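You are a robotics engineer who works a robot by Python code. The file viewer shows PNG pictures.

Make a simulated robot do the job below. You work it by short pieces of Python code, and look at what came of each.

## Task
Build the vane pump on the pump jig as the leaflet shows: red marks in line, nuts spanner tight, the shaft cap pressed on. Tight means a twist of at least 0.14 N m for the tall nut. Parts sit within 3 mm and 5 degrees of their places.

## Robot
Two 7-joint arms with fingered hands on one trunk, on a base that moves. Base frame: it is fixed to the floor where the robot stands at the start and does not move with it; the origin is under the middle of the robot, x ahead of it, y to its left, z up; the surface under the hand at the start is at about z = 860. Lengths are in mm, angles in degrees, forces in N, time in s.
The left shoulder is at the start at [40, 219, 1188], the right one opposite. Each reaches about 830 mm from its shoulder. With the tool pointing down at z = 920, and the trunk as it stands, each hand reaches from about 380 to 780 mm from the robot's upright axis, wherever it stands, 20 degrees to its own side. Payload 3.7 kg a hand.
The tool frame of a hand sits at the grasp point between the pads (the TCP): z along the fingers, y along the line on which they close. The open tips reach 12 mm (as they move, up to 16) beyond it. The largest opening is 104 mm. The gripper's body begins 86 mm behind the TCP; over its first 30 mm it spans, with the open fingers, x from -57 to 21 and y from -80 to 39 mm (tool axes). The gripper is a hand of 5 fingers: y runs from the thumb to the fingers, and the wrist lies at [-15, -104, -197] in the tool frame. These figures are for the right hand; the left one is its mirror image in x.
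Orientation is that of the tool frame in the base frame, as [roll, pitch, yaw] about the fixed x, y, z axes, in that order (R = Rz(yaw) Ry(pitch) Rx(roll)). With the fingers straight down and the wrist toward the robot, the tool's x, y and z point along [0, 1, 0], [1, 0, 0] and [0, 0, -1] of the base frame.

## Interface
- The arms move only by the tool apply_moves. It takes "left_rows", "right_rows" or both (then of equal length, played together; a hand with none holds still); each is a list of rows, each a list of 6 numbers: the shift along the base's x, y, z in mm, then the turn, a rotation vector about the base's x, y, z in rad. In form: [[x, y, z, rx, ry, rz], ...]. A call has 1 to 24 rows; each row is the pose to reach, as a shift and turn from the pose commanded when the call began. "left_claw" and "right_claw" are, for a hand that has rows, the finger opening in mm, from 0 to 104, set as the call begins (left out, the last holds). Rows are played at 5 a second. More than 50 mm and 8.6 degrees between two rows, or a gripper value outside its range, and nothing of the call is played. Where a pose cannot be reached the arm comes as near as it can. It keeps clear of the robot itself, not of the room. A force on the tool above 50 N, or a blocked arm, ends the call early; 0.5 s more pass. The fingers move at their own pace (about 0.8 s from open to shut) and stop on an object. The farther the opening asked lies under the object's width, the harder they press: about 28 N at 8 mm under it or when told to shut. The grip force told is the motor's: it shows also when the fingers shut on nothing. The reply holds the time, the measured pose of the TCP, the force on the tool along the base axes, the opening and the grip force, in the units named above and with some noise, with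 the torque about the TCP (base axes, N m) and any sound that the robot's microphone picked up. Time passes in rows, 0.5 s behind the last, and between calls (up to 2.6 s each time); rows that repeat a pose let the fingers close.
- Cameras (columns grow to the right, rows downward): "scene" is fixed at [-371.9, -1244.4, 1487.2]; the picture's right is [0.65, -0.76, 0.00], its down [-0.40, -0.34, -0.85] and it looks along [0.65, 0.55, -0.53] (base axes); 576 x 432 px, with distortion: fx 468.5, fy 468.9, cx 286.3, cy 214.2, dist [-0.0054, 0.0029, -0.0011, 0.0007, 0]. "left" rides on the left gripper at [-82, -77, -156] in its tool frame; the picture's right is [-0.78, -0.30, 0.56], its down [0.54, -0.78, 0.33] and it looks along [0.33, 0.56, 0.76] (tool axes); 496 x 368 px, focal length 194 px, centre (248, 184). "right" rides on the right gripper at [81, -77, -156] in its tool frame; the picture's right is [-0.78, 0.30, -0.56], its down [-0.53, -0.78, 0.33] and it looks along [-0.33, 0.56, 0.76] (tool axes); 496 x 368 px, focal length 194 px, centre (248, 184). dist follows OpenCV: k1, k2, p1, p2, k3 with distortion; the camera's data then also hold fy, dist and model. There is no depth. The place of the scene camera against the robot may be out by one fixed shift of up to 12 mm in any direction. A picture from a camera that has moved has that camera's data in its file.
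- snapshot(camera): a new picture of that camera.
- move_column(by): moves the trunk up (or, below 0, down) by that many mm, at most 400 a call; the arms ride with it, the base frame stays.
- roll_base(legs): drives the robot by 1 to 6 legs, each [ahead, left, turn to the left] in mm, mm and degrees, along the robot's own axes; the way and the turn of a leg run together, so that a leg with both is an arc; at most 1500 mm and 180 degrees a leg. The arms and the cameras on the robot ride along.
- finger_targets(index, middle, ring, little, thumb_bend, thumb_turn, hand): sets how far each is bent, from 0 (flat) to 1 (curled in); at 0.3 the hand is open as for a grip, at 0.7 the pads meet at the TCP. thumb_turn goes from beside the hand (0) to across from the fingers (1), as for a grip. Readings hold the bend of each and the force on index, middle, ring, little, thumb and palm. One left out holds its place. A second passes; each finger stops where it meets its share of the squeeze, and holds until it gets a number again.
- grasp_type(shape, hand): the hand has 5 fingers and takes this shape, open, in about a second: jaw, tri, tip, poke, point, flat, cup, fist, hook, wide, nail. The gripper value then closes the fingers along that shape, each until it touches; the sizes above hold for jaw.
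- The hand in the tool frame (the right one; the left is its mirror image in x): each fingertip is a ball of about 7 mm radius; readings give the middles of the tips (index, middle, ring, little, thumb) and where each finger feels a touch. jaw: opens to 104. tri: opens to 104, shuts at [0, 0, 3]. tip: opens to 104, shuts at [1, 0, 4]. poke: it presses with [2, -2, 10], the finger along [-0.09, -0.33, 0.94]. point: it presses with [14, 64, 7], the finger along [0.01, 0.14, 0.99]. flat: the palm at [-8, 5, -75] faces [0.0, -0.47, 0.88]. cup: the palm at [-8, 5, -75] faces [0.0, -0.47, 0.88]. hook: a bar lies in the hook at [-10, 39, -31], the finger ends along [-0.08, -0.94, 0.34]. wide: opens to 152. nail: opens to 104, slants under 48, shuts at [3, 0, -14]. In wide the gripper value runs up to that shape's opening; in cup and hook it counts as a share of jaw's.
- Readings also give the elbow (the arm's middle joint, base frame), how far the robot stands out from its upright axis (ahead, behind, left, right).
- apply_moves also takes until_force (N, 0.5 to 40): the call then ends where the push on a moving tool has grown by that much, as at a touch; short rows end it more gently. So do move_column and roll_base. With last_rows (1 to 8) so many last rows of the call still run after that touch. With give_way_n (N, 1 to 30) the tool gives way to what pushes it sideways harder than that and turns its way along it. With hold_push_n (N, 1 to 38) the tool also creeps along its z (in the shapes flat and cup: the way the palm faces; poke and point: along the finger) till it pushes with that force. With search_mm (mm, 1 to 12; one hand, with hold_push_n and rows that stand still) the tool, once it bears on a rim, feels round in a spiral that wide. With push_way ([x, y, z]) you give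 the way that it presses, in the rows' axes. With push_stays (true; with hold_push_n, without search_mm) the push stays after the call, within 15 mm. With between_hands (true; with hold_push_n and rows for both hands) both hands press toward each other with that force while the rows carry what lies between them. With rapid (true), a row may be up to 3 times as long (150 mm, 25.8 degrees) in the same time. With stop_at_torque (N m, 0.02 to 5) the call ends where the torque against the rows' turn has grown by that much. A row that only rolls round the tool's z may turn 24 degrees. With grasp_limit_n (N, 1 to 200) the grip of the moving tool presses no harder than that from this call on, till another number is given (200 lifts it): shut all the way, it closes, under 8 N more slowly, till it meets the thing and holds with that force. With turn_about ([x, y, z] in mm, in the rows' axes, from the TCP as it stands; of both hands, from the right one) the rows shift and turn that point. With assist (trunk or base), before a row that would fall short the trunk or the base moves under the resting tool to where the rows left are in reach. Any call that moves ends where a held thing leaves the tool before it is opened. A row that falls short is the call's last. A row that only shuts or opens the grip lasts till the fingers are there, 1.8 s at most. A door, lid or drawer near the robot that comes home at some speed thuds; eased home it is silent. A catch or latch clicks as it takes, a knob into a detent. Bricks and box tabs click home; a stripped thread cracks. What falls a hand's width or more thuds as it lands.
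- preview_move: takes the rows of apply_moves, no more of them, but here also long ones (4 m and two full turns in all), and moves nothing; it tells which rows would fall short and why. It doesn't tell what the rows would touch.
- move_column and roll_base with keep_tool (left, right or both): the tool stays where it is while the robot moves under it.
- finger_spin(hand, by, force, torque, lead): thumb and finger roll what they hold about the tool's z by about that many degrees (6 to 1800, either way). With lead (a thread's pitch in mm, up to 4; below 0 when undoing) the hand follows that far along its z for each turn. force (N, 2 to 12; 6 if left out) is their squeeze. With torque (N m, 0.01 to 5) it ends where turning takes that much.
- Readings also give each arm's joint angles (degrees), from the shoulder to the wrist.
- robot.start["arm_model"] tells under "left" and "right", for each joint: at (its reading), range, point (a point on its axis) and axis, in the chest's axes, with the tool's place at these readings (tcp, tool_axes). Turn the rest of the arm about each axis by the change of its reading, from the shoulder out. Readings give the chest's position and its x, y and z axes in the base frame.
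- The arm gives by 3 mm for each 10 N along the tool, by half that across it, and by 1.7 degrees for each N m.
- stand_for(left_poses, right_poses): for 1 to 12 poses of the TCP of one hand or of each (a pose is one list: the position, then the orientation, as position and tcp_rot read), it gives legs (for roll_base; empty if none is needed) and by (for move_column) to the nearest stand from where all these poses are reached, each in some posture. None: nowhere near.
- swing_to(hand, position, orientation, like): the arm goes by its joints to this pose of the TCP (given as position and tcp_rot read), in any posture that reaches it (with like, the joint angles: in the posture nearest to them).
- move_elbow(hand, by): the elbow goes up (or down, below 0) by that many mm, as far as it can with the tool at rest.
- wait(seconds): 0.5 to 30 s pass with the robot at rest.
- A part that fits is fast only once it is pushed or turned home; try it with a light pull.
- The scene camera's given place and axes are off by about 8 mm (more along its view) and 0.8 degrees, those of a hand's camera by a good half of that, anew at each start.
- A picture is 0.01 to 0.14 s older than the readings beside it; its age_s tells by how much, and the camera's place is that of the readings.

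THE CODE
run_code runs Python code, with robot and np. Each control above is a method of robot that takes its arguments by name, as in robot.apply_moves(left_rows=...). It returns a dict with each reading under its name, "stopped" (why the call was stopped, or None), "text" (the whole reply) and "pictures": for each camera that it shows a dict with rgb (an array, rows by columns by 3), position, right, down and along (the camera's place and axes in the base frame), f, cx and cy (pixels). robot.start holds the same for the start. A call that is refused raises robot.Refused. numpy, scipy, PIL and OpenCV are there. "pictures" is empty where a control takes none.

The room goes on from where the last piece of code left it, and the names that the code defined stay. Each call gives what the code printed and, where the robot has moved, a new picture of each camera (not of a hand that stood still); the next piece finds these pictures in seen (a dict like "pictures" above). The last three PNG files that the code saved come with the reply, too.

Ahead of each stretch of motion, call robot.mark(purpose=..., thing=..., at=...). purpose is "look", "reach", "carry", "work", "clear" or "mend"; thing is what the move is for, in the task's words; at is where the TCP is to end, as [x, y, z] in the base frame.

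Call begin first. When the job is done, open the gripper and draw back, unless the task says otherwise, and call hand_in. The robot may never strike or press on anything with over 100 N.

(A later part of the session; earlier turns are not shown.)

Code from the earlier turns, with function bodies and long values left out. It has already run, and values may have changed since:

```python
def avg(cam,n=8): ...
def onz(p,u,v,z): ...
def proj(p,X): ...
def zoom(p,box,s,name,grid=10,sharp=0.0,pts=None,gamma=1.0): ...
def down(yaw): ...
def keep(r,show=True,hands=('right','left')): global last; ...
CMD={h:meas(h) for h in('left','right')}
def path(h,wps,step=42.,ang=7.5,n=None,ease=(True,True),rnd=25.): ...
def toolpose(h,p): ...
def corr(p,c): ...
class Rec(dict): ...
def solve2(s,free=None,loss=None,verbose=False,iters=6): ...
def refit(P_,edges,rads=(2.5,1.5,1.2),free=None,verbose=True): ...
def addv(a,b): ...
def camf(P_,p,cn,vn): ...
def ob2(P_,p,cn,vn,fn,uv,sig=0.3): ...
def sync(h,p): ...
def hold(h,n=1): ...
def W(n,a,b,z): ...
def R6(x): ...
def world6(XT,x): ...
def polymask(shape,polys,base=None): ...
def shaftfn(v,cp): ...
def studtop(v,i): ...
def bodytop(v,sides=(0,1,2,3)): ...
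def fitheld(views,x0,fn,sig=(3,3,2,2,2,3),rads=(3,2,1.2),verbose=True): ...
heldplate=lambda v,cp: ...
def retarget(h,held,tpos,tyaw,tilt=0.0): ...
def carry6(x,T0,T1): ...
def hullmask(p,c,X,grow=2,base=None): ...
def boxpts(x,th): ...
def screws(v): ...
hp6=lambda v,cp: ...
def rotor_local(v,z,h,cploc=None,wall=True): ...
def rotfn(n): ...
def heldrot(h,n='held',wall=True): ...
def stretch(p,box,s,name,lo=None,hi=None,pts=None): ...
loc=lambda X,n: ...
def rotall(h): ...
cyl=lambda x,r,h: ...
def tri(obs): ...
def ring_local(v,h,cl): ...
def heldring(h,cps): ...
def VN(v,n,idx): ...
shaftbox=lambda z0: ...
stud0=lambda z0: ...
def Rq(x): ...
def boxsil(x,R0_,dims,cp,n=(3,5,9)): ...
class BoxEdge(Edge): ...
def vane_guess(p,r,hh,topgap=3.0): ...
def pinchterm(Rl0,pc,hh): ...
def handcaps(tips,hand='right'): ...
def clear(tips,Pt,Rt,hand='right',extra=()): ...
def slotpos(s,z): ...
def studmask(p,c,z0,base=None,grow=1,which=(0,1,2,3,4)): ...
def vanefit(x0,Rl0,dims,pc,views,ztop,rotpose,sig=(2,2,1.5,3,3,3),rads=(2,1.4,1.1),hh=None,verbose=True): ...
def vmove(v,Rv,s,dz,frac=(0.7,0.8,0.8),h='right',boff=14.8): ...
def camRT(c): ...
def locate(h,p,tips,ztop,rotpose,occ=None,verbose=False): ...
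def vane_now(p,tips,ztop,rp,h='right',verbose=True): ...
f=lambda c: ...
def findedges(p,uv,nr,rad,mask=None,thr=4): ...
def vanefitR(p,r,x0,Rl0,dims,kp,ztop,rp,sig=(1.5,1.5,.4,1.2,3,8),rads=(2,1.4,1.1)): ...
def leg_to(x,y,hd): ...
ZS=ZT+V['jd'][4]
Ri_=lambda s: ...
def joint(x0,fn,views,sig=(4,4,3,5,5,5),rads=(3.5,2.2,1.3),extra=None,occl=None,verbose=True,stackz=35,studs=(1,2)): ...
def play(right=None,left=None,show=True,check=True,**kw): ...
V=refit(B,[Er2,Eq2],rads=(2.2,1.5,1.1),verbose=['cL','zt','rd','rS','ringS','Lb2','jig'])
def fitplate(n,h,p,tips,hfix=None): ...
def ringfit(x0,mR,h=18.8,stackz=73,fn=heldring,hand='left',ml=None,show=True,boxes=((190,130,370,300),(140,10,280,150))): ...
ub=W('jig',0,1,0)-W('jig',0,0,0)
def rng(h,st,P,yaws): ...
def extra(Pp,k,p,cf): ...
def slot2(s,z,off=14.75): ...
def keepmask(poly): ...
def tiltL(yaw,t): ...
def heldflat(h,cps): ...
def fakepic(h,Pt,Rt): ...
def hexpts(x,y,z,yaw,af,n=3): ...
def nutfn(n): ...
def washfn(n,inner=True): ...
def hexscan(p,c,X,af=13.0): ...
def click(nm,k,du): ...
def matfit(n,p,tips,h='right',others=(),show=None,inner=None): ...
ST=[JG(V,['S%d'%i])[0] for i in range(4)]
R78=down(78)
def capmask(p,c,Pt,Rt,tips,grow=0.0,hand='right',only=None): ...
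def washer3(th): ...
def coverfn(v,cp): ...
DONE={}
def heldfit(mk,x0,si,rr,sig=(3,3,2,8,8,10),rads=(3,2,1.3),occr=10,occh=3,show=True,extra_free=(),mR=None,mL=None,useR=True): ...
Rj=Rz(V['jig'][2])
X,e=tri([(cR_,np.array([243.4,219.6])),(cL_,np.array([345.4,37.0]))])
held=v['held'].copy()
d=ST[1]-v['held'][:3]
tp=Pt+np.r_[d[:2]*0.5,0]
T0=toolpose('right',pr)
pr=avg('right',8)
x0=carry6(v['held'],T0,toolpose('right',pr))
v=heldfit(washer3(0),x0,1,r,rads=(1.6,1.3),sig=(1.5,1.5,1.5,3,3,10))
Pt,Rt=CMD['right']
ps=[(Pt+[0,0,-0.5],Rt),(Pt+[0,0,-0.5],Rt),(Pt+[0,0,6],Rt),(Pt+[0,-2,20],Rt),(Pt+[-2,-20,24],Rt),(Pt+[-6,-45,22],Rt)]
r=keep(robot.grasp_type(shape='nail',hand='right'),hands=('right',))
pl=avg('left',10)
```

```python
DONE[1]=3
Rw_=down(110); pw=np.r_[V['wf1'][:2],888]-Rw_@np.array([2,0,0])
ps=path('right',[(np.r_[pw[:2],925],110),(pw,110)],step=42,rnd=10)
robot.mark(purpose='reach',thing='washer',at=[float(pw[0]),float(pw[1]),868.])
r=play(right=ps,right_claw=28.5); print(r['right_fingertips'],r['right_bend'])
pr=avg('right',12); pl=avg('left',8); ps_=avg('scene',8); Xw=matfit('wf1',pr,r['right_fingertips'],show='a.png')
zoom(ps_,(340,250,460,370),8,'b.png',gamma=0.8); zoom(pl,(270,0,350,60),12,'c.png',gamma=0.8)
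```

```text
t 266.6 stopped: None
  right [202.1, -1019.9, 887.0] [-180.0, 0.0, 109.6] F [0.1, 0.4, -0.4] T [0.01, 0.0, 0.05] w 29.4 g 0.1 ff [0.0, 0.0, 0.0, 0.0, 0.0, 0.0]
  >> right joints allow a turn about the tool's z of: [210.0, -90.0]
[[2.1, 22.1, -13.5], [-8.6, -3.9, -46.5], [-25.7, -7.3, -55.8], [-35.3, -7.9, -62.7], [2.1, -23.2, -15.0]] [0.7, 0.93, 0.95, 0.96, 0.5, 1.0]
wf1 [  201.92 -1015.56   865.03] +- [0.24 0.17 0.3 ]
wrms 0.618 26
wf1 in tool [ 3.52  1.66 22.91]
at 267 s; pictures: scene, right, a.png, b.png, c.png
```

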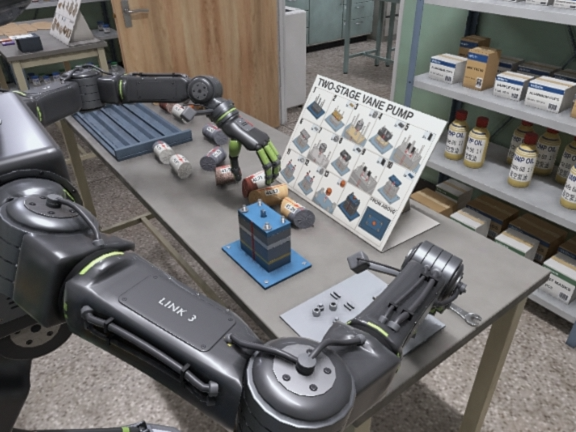

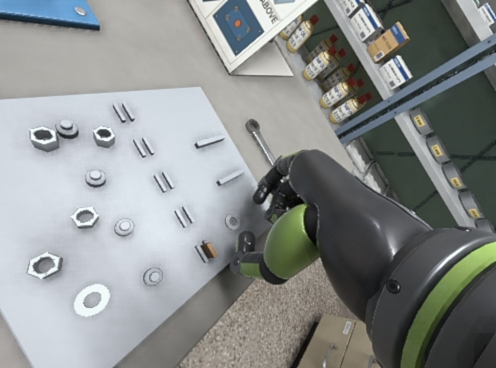

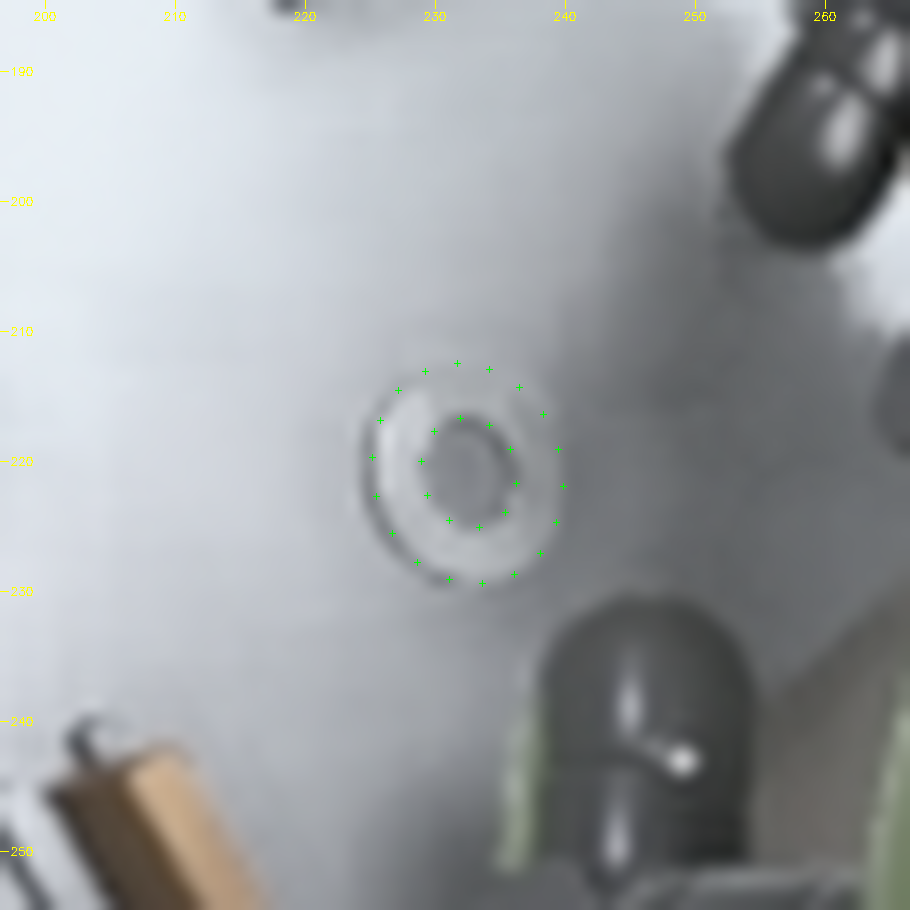

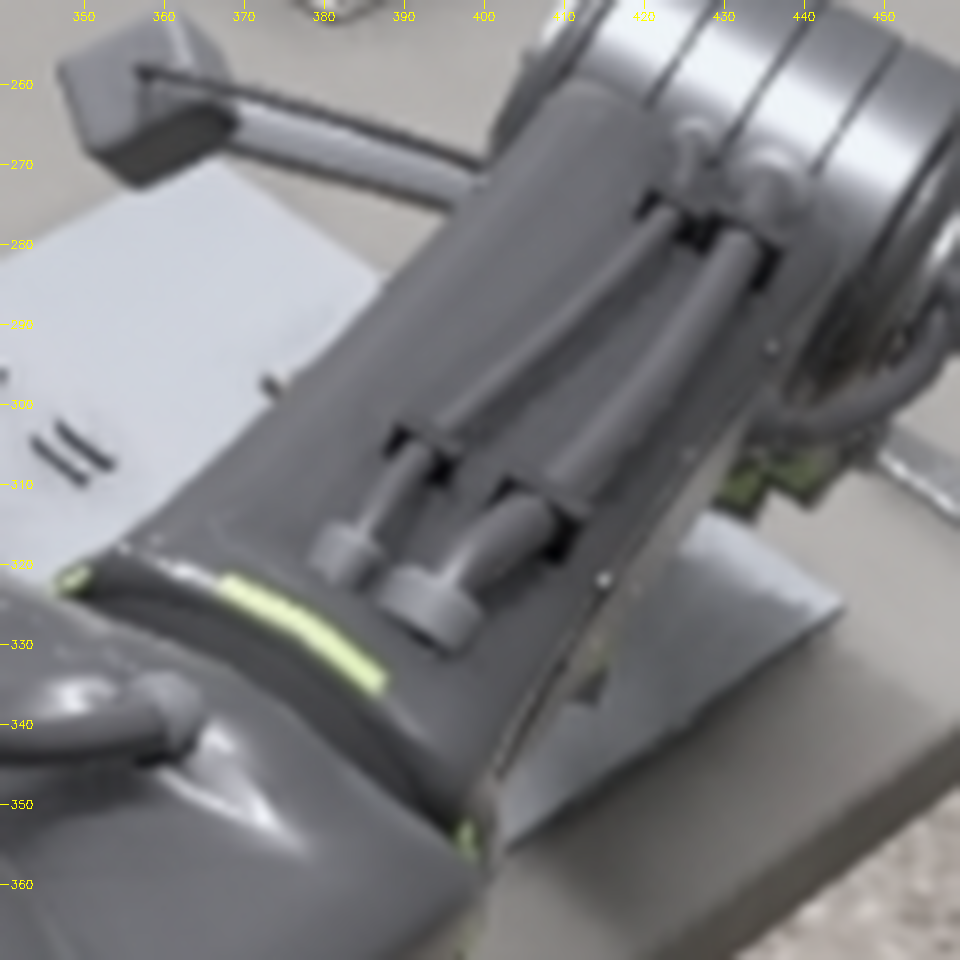

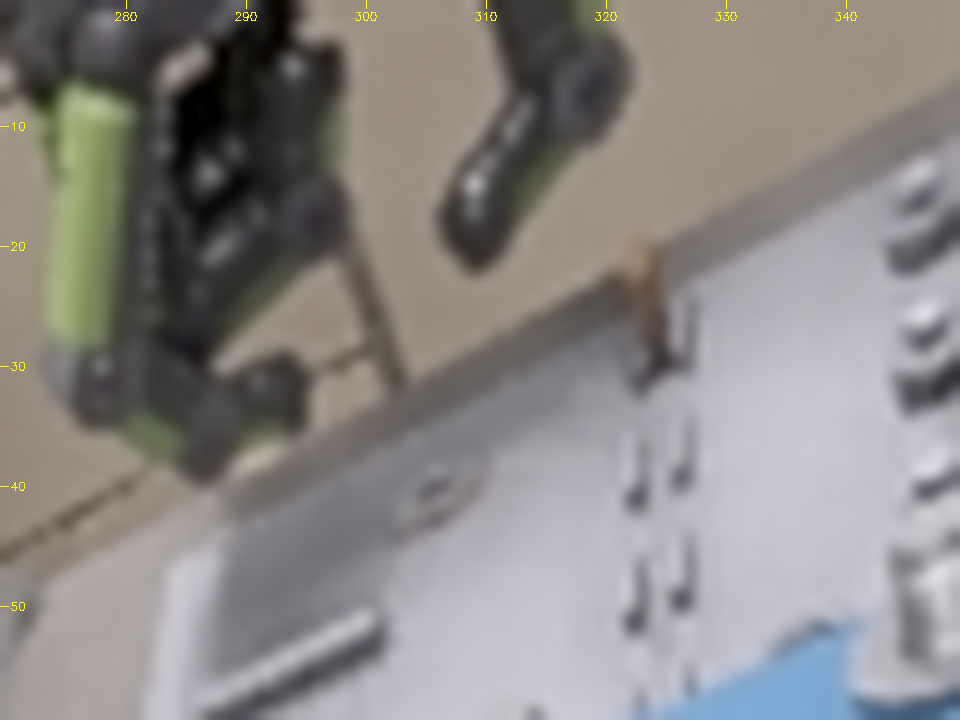

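```python
c=corr(pr,V['cR'])
obst={'rail_a':onz(c,219,182,870),'rail_b':onz(c,242,172.5,870),'brown1':onz(c,207.5,244,884),'brown2':onz(c,216,256,884)}
for yw in (110,116,122):
    Rw_=down(yw); T=np.r_[Xw[:2],858.5]-Rw_@np.array([2.1,-0.5,0])
    print(yw,{k:np.round(Rw_.T@(X-T)).tolist() for k,X in obst.items()})
```

```text
110 {'rail_a': [36.0, 29.0, -11.0], 'rail_b': [15.0, 58.0, -11.0], 'brown1': [25.0, -39.0, -26.0], 'brown2': [14.0, -45.0, -26.0]}
116 {'rail_a': [32.0, 32.0, -11.0], 'rail_b': [9.0, 59.0, -11.0], 'brown1': [29.0, -36.0, -26.0], 'brown2': [18.0, -43.0, -26.0]}
122 {'rail_a': [29.0, 35.0, -11.0], 'rail_b': [3.0, 59.0, -11.0], 'brown1': [33.0, -33.0, -26.0], 'brown2': [23.0, -41.0, -26.0]}
at 267 s; pictures: none, as the robot has not moved
```

```python
sync('right',pr); Pt,Rt=CMD['right']; Rw_=down(115)
pk=np.r_[Xw[:2],862.5]-Rw_@np.array([2.1,-0.5,0]); d=pk-Pt; print(d)
pk[:2]=Pt[:2]+d[:2]*0.7
ps=[(np.r_[pk[:2],z],Rw_) for z in (882,872,865.5,862.5)]
r=play(right=ps); print(r['right_fingertips'],r.get('right_touch'))
pr=avg('right',8); Xw=matfit('wf1',pr,r['right_fingertips'],show='a.png'); pl=avg('left',8); zoom(pl,(270,10,350,70),12,'c.png',gamma=0.8)
```

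```text
sync right [  201.58 -1019.42   887.95] [-179.91   -0.01  109.67]
[  1.68   2.17 -25.45]
t 267.9 stopped: None
  right [200.6, -1017.6, 862.3] [-179.9, -0.1, 114.9] F [-0.4, 0.2, -0.3] T [0.0, 0.01, 0.02] w 29.4 g 0.0 ff [0.0, 0.0, 0.0, 0.0, 0.0, 0.1]
  >> right joints allow a turn about the tool's z of: [210.0, -90.0]
[[2.1, 22.1, -13.5], [-8.6, -3.9, -46.5], [-25.7, -7.3, -55.8], [-35.3, -7.9, -62.7], [2.1, -23.2, -15.0]] None
wf1 [  198.74 -1016.7    865.01] +- [0.31 0.25 0.3 ]
wrms 0.787 15
wf1 in tool [ 0.28 -2.35 -1.26]
at 268 s; pictures: scene, right, a.png, c.png
```

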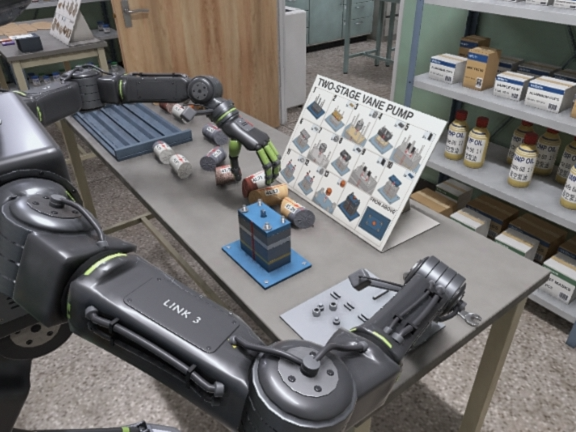

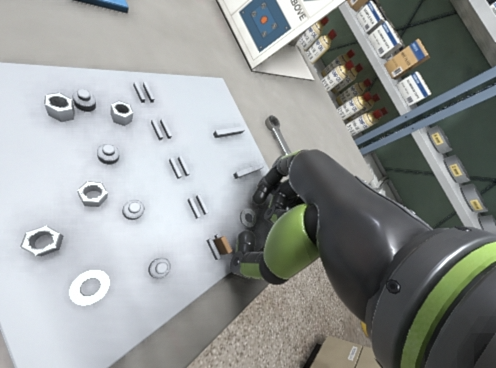

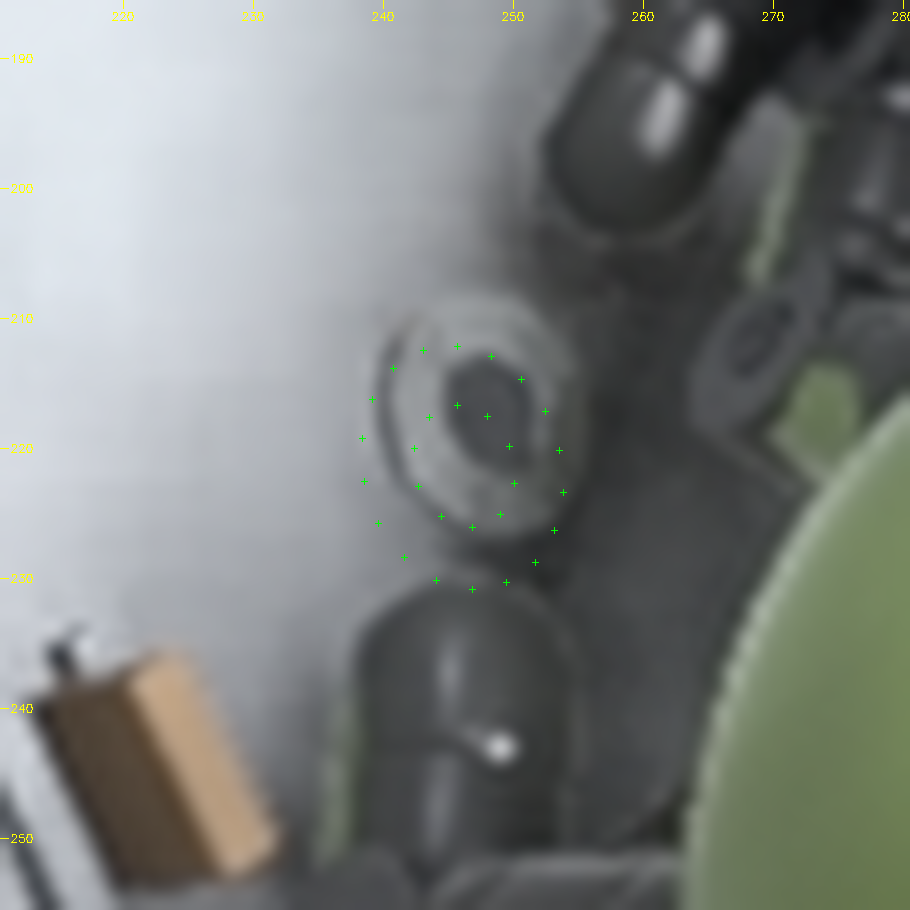

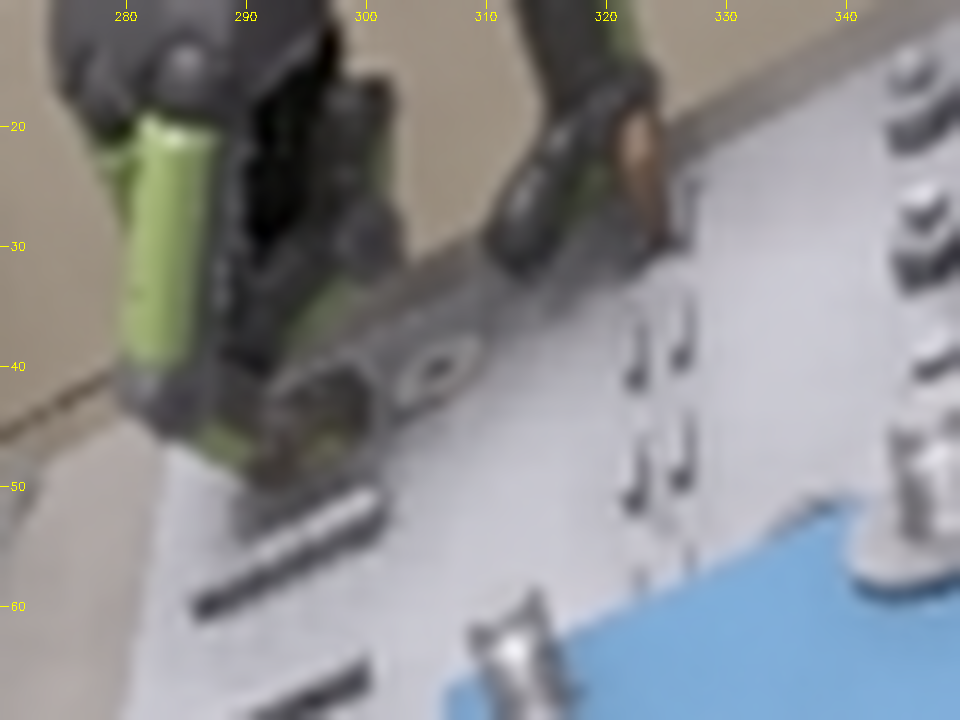

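```python
c=corr(pr,V['cR']); V['wf1']=onz(c,248.2,217.4,865.5); Xw=matfit('wf1',pr,r['right_fingertips'],show='a.png'); print(toolpose('right',pr)[0])
```

```text
wf1 [  203.5  -1015.29   865.5 ] +- [0.25 0.19 0.3 ]
wrms 0.445 24
wf1 in tool [-0.45  2.55 -1.76]
[  200.99 -1015.95   863.75]
at 268 s; pictures: a.png
```

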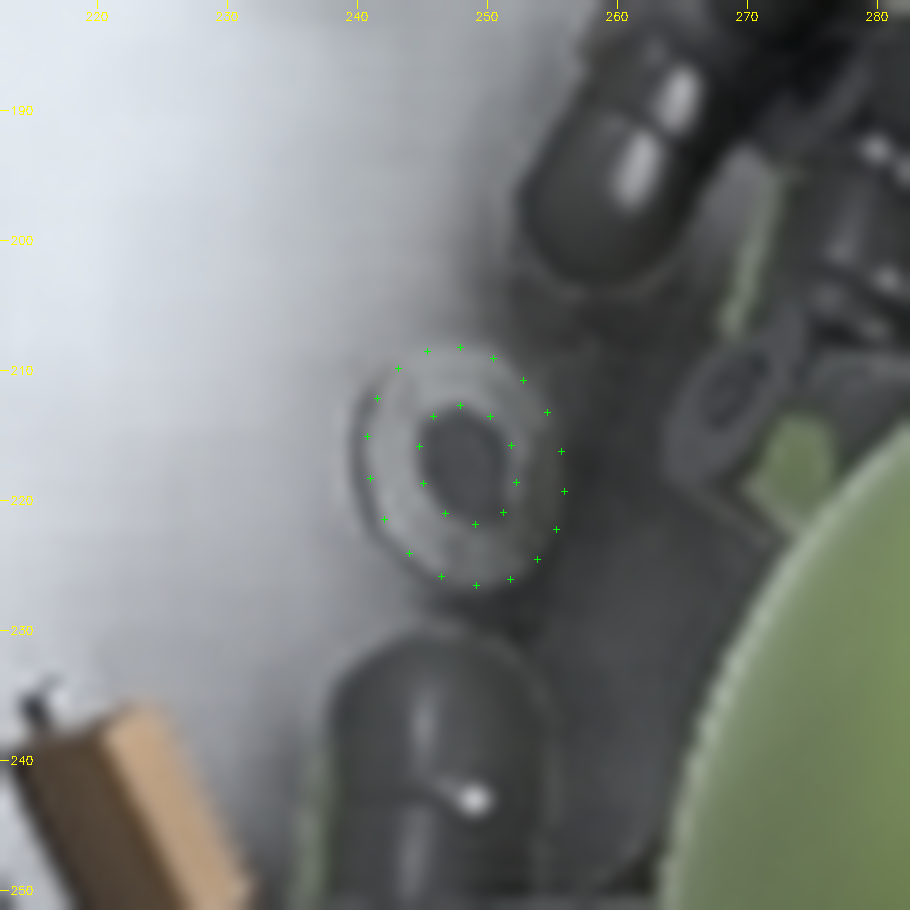

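```python
sync('right',pr); Pt,Rt=CMD['right']
print(proj(c,Pt+np.array(r['right_fingertips'])[[0,4]]@Rt.T))
d=Rt@np.array([-2.9,3.0,0])*0.8
r=play(right=[(Pt+d*0.5+[0,0,-0.7],Rt),(Pt+d+[0,0,-1.5],Rt)])
V['wf1']=Xw.copy(); pr=avg('right',8); Xw=matfit('wf1',pr,r['right_fingertips'],show='a.png'); print(toolpose('right',pr)[0])
```

```text
sync right [  200.99 -1015.95   863.75] [-179.96   -0.13  114.95]
[[258.75 196.65]
 [246.39 238.67]]
t 268.6 stopped: None
  right [203.9, -1017.9, 860.5] [-179.9, -0.2, 114.9] F [-0.1, -0.2, -0.1] T [0.0, 0.0, -0.02] w 29.4 g 0.1 ff [0.0, 0.0, 0.0, 0.0, 0.1, 0.1]
  >> right joints allow a turn about the tool's z of: [210.0, -80.0]
wf1 [  201.46 -1015.58   865.46] +- [0.25 0.17 0.3 ]
wrms 0.593 24
wf1 in tool [ 2.41 -1.43 -4.38]
[  203.76 -1017.14   861.07]
at 269 s; pictures: scene, right, a.png
```

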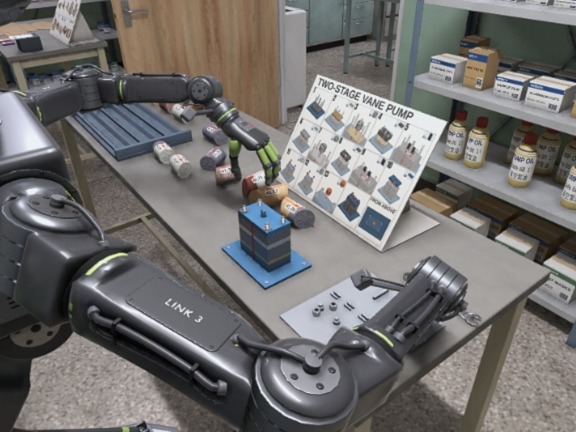

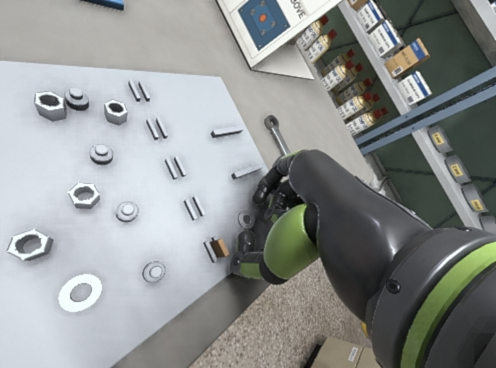

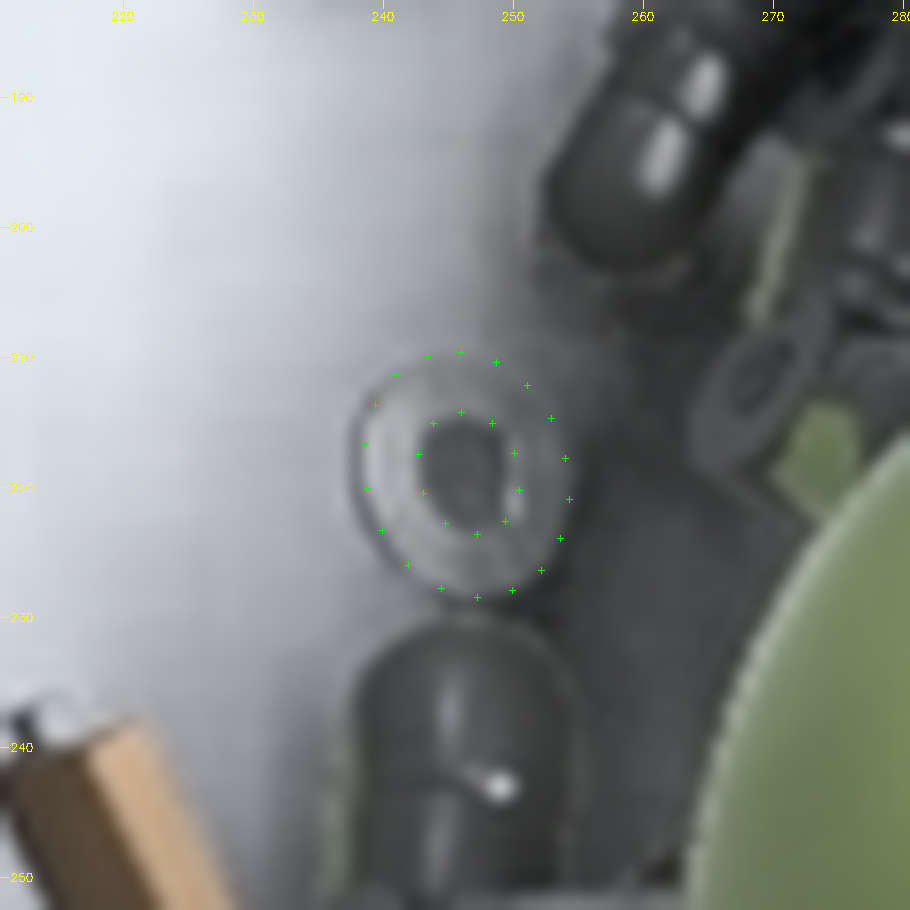

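```python
r=play(right=hold('right',4),hold_push_n=3); print(r['right_fingertips'],r.get('right_touch'))
if r['right_ft_force'][2]>1.5:
    r=play(right=hold('right',5),hold_push_n=3,right_claw=0,grasp_limit_n=5); print(r['right_fingertips'],r.get('right_touch'))
pr=avg('right',8); pl=avg('left',8); zoom(pr,(215,180,285,250),13,'a.png',gamma=0.7); zoom(pl,(270,10,350,70),12,'c.png',gamma=0.7)
```

```text
t 269.9 stopped: None
  right [204.7, -1016.5, 858.4] [-180.0, -0.1, 115.0] F [0.7, -0.4, 4.1] T [-0.02, 0.0, 0.0] w 29.4 g 0.0 ff [2.4, 0.1, 0.1, 0.0, 1.8, 0.0]
  >> right joints allow a turn about the tool's z of: [200.0, -80.0]
[[1.8, 21.1, -14.0], [-8.6, -3.9, -46.5], [-25.7, -7.3, -55.8], [-35.3, -7.9, -62.7], [1.6, -22.5, -14.8]] [[5.8, 17.0, -6.6], None, None, None, [0.3, -23.1, -7.3]]
t 271.4 stopped: None
  right [204.9, -1016.0, 858.8] [179.8, -0.2, 114.9] F [-0.2, 0.0, 5.0] T [0.05, -0.03, -0.03] w 11.9 g 4.2 ff [6.2, 0.0, 0.0, 0.0, 4.3, 0.1]
  >> right joints allow a turn about the tool's z of: [200.0, -80.0]
[[4.0, 6.9, -13.5], [-8.9, -4.2, -48.0], [-25.7, -7.3, -55.8], [-35.3, -7.9, -62.7], [2.1, -19.6, -15.2]] [[3.9, 6.1, -7.4], None, None, None, [0.9, -15.3, -8.3]]
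at 271 s; pictures: scene, right, a.png, c.png
```

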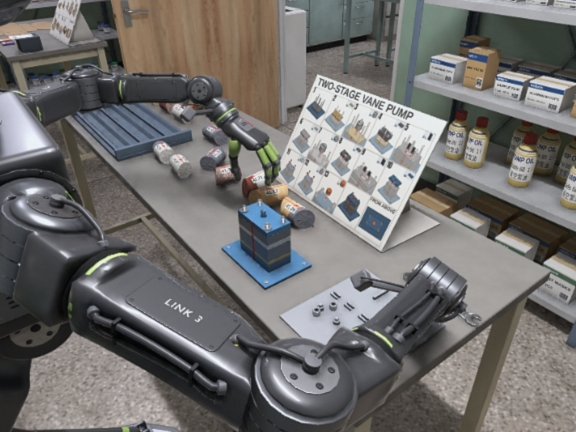

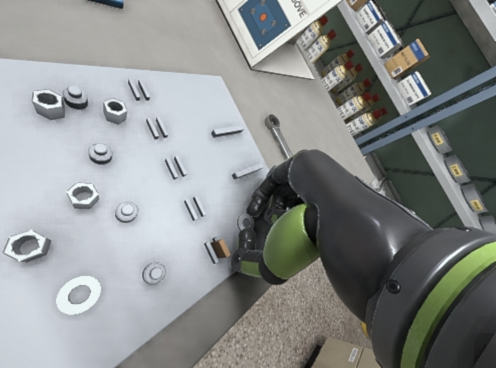

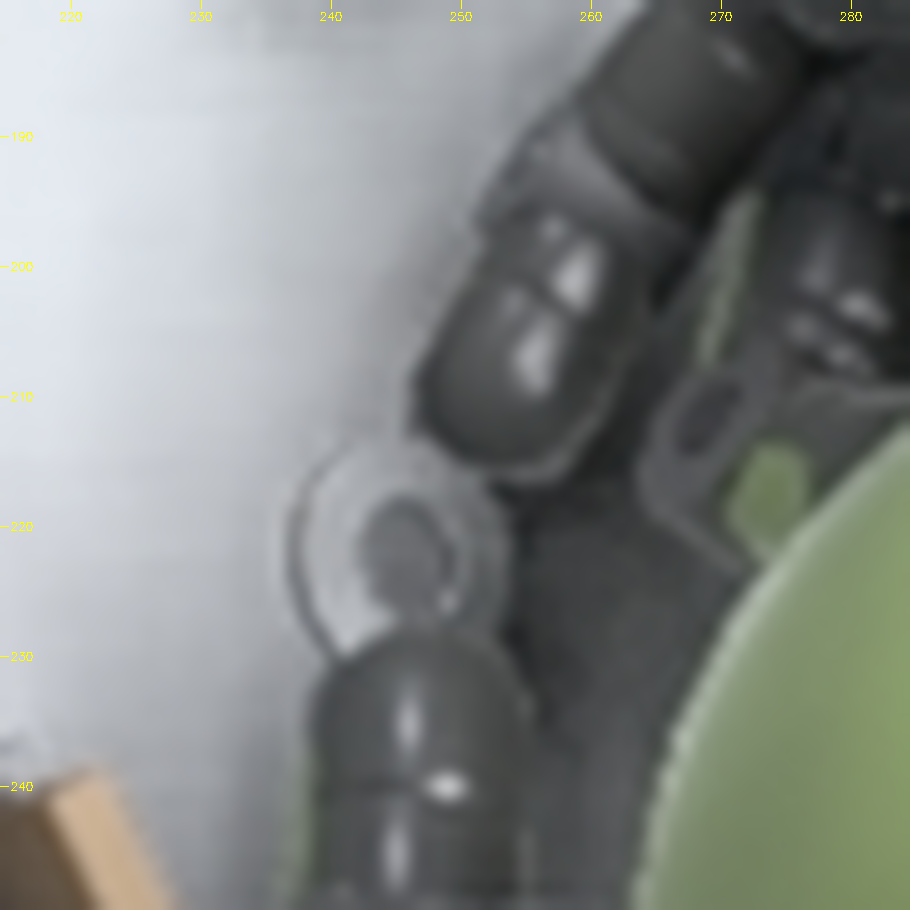

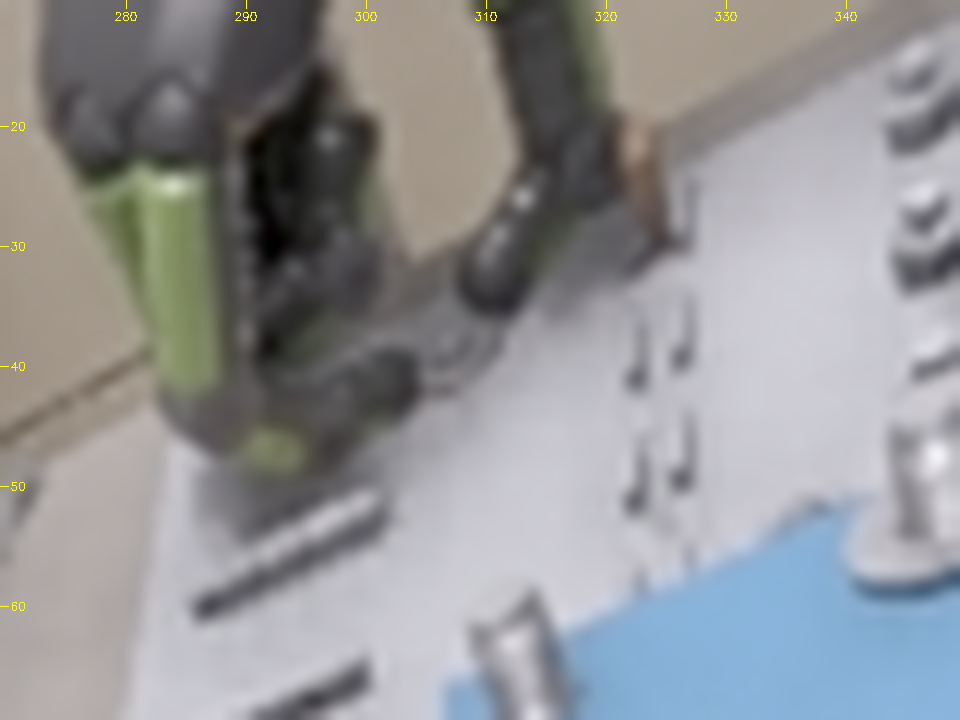

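```python
sync('right',pr); Pt,Rt=CMD['right']
robot.mark(purpose='carry',thing='washer',at=[float(ST[2][0]),float(ST[2][1]),965.])
r=play(right=[(Pt+[0,0,z],Rt) for z in (4,12,20)]); print(r['right_fingertips'],r.get('right_touch'))
pr=avg('right',8); pl=avg('left',8); zoom(pr,(215,180,285,250),13,'a.png',gamma=0.7); zoom(pl,(270,0,350,60),12,'c.png',gamma=0.7)
```

```text
sync right [  204.6  -1016.69   857.23] [179.93  -0.18 114.95]
t 272.5 stopped: None
  right [204.0, -1016.9, 875.1] [-179.9, -0.3, 114.9] F [0.9, 0.1, -0.6] T [-0.04, 0.0, 0.03] w 11.5 g 4.7 ff [5.0, 0.1, 0.0, 0.0, 4.9, 0.1]
  >> right joints allow a turn about the tool's z of: [210.0, -90.0]
[[3.3, 9.5, -12.8], [-8.1, -4.1, -55.6], [-25.1, -5.2, -63.0], [-35.8, -5.2, -69.4], [1.7, -18.9, -14.9]] [[2.0, 3.9, -6.9], None, None, None, [1.3, -12.4, -7.2]]
at 273 s; pictures: scene, right, a.png, c.png
```

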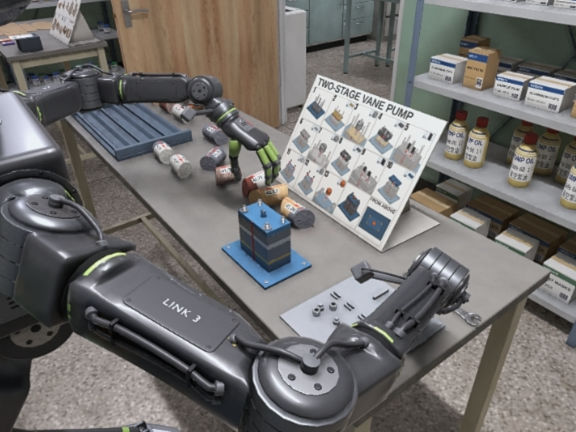

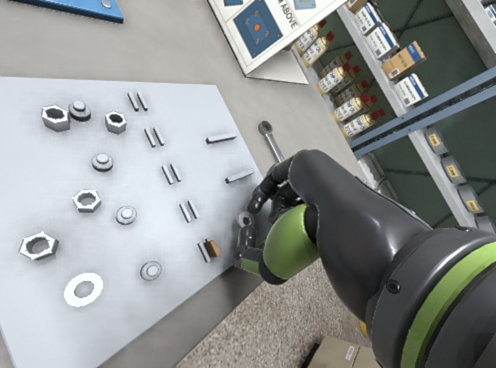

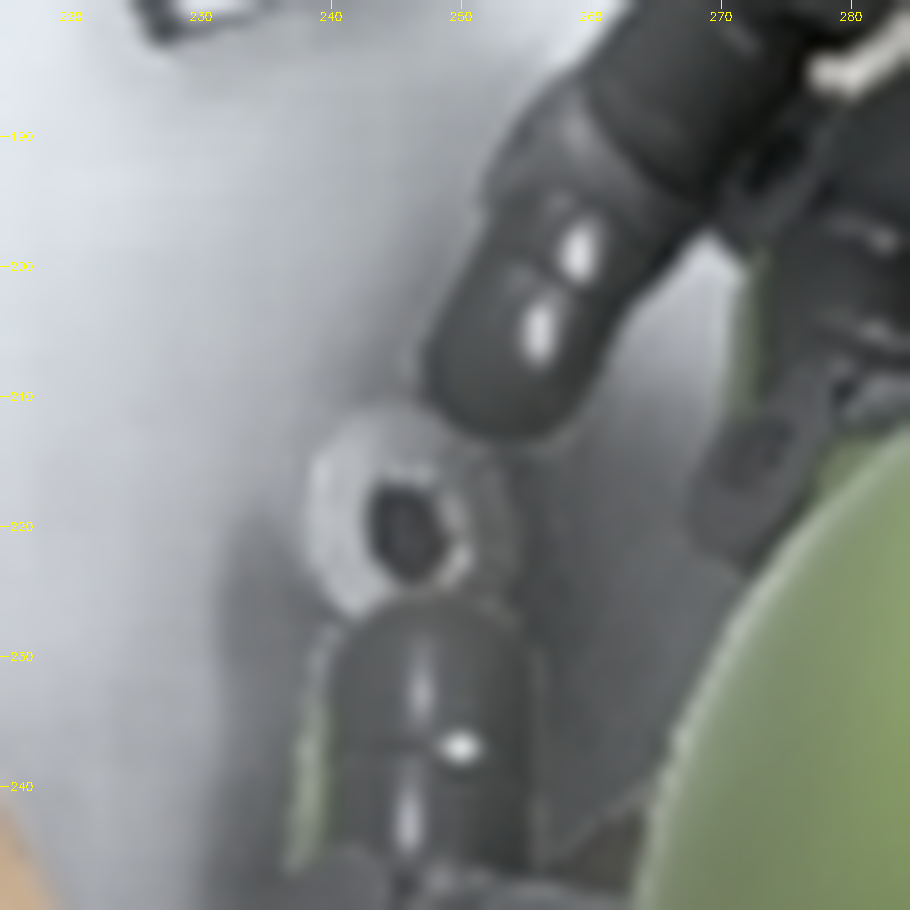

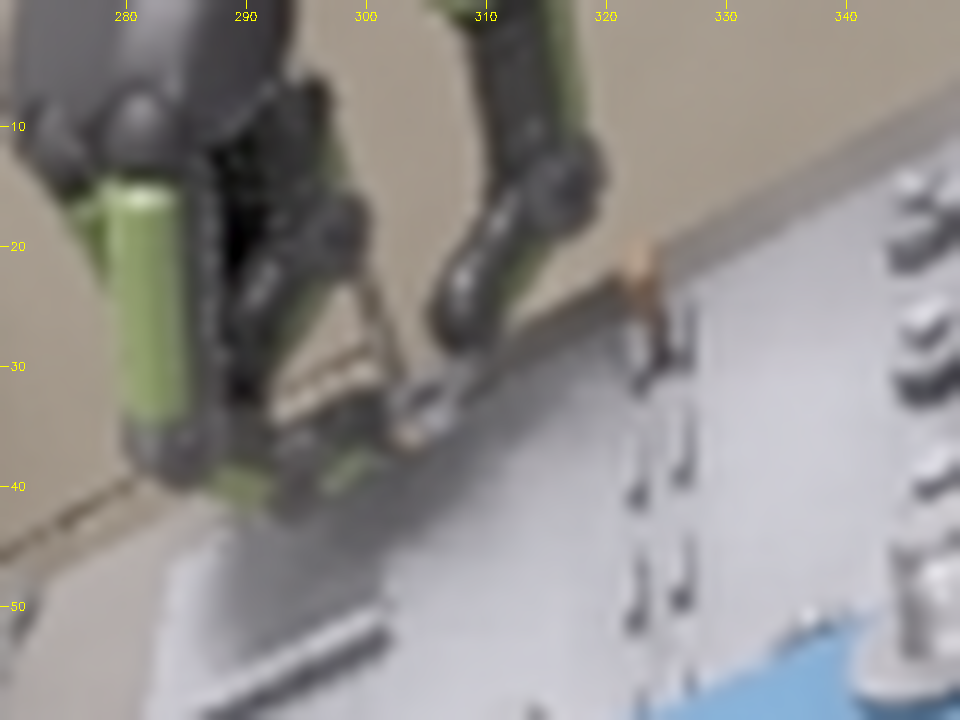

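```python
sync('right',pr); Pt,Rt=CMD['right']; inh=np.array([1.7,-4.2,-7.8])
tg=np.r_[ST[2][:2],ZS+9]-R78@inh-ub*1.5
ps=path('right',[(np.r_[Pt[:2]+[0,12],905],None),(np.array([204,-800,992.]),84),(np.r_[tg[:2],998],78),(tg,78)],step=36,ang=6,rnd=10)
r=play(right=ps); print(r['right_fingertips'],r.get('right_touch'))
pr=avg('right',10); pl=avg('left',10)
Pt,Rt=toolpose('right',pr); x0=np.r_[Pt+Rt@inh,0,0,0]
v=heldfit(washer3(0),x0,2,r,rads=(2.2,1.5,1.2))
```

```text
sync right [  204.2  -1017.3    875.03] [-179.94   -0.13  114.88]
t 276.0 stopped: None
  right [206.0, -726.6, 979.9] [179.9, 0.2, 78.2] F [0.5, 0.4, -0.4] T [0.01, -0.01, 0.02] w 11.4 g 5.3 ff [4.8, 0.1, 0.0, 0.0, 4.8, 0.0]
  >> right joints allow a turn about the tool's z of: [130.0, -230.0]
[[4.3, 9.3, -13.5], [-8.6, -3.6, -57.0], [-25.8, -5.0, -63.9], [-35.8, -5.2, -69.4], [1.7, -18.9, -14.9]] [[3.0, 3.7, -8.7], None, None, None, [1.3, -13.4, -6.9]]
held [ 201.88 -719.85  988.64    8.67   -1.26    0.34] +- [0.18 0.32 0.28 1.17 1.67 5.27]
vw0 [-0.13 -0.36 -0.15 -0.22  0.33  0.29 -0.    0.   -0.  ] +- [0.08 0.06 0.05 0.25 0.26 0.26 0.   0.   0.  ]
vw1 [-0.1   0.16  0.02  0.16  0.44  0.72 -0.   -0.   -0.  ] +- [0.06 0.07 0.05 0.28 0.29 0.3  0.   0.   0.  ]
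wrms 0.724 300
rel stud 2 (a,b,z) [-1.25  1.82  9.66] tilt(a,b axes) [ 8.74  0.62 -0.  ] in tool [ 5.69 -6.66 -8.55]
at 276 s; pictures: scene, right, a.png, b.png
```

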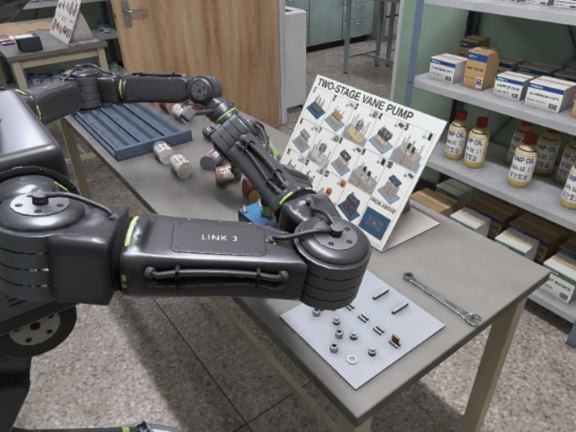

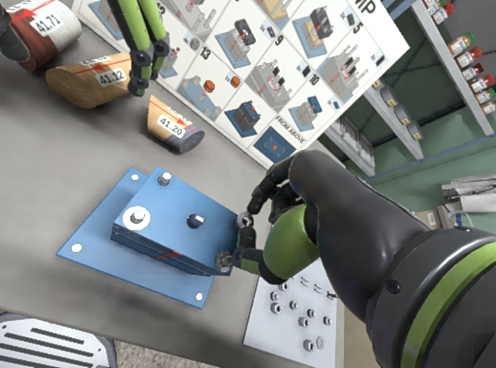

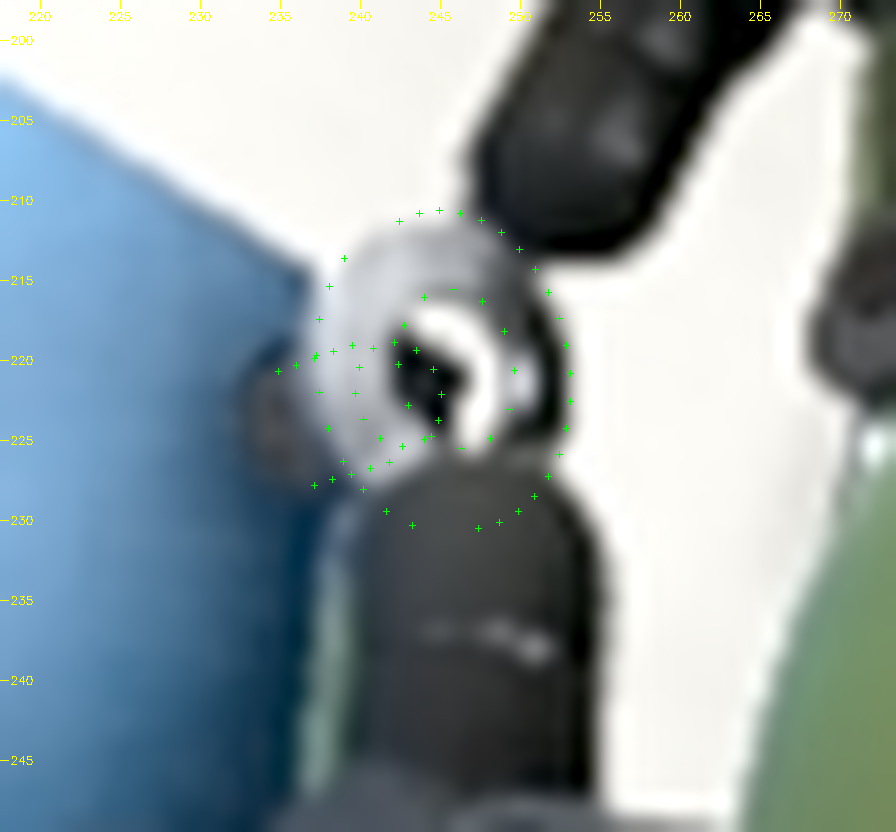

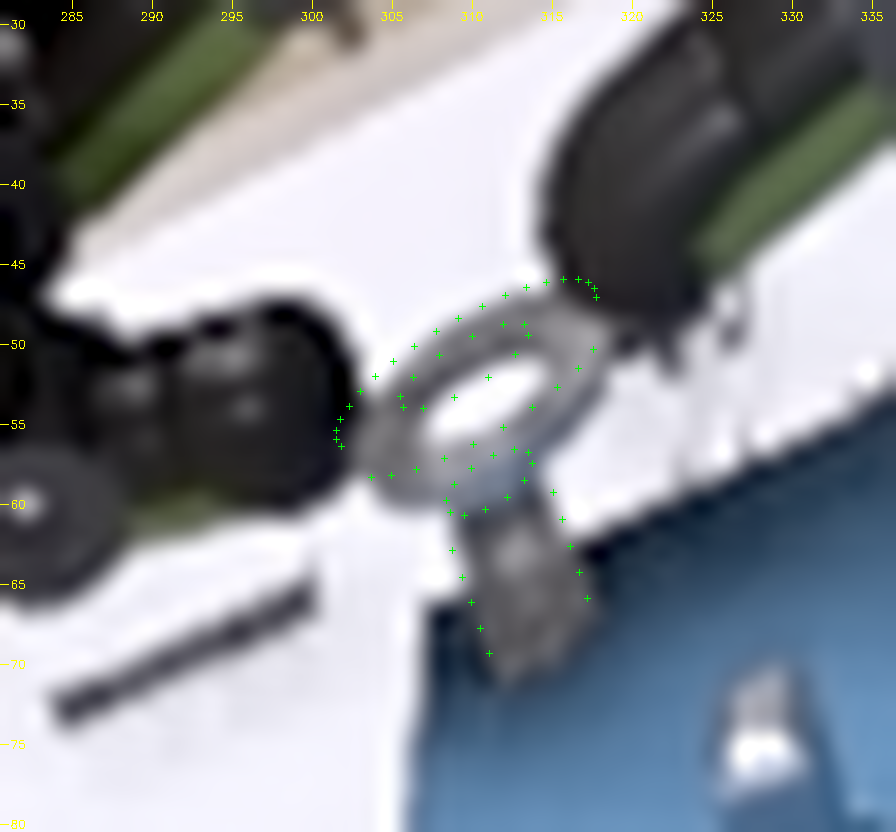

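```python
def clickfit(uR,uL,si,th=1.8):
    cR_=corr(pr,V['cR']+v['vw0']); cL_=corr(pl,V['cL']+v['vw1'])
    X,e=tri([(cR_,np.array(uR,float)),(cL_,np.array(uL,float))]); print('click',np.round(X,2),e,'rel',Rj.T@(X-ST[si]))
    return X
X=clickfit((245.6,220.7),(310.6,53.3),2)
x0=np.r_[X+[0,0,0.9],0,0,0]
v=heldfit(washer3(0),x0,2,r,rads=(1.3,1.2,1.1),sig=(1,1,1,8,8,10))
```

```text
click [ 201.93 -720.67  985.94] [[-0.37, 0.53], [-0.54, -0.03]] rel [-1.03  1.03  6.97]
held [ 201.81 -720.13  986.42   -3.39   -5.76   -8.86] +- [0.14 0.32 0.26 1.05 1.48 4.41]
vw0 [-0.12 -0.37 -0.12 -0.12  0.4   1.16 -0.    0.   -0.  ] +- [0.08 0.08 0.06 0.29 0.28 0.26 0.   0.   0.  ]
vw1 [-0.1   0.14 -0.    0.15  0.55  0.33 -0.   -0.   -0.  ] +- [0.06 0.07 0.05 0.28 0.29 0.3  0.   0.   0.  ]
wrms 0.678 279
rel stud 2 (a,b,z) [-1.26  1.53  7.45] tilt(a,b axes) [-3.06 -5.94  0.  ] in tool [ 5.41 -6.68 -6.33]
at 276 s; pictures: a.png, b.png
```

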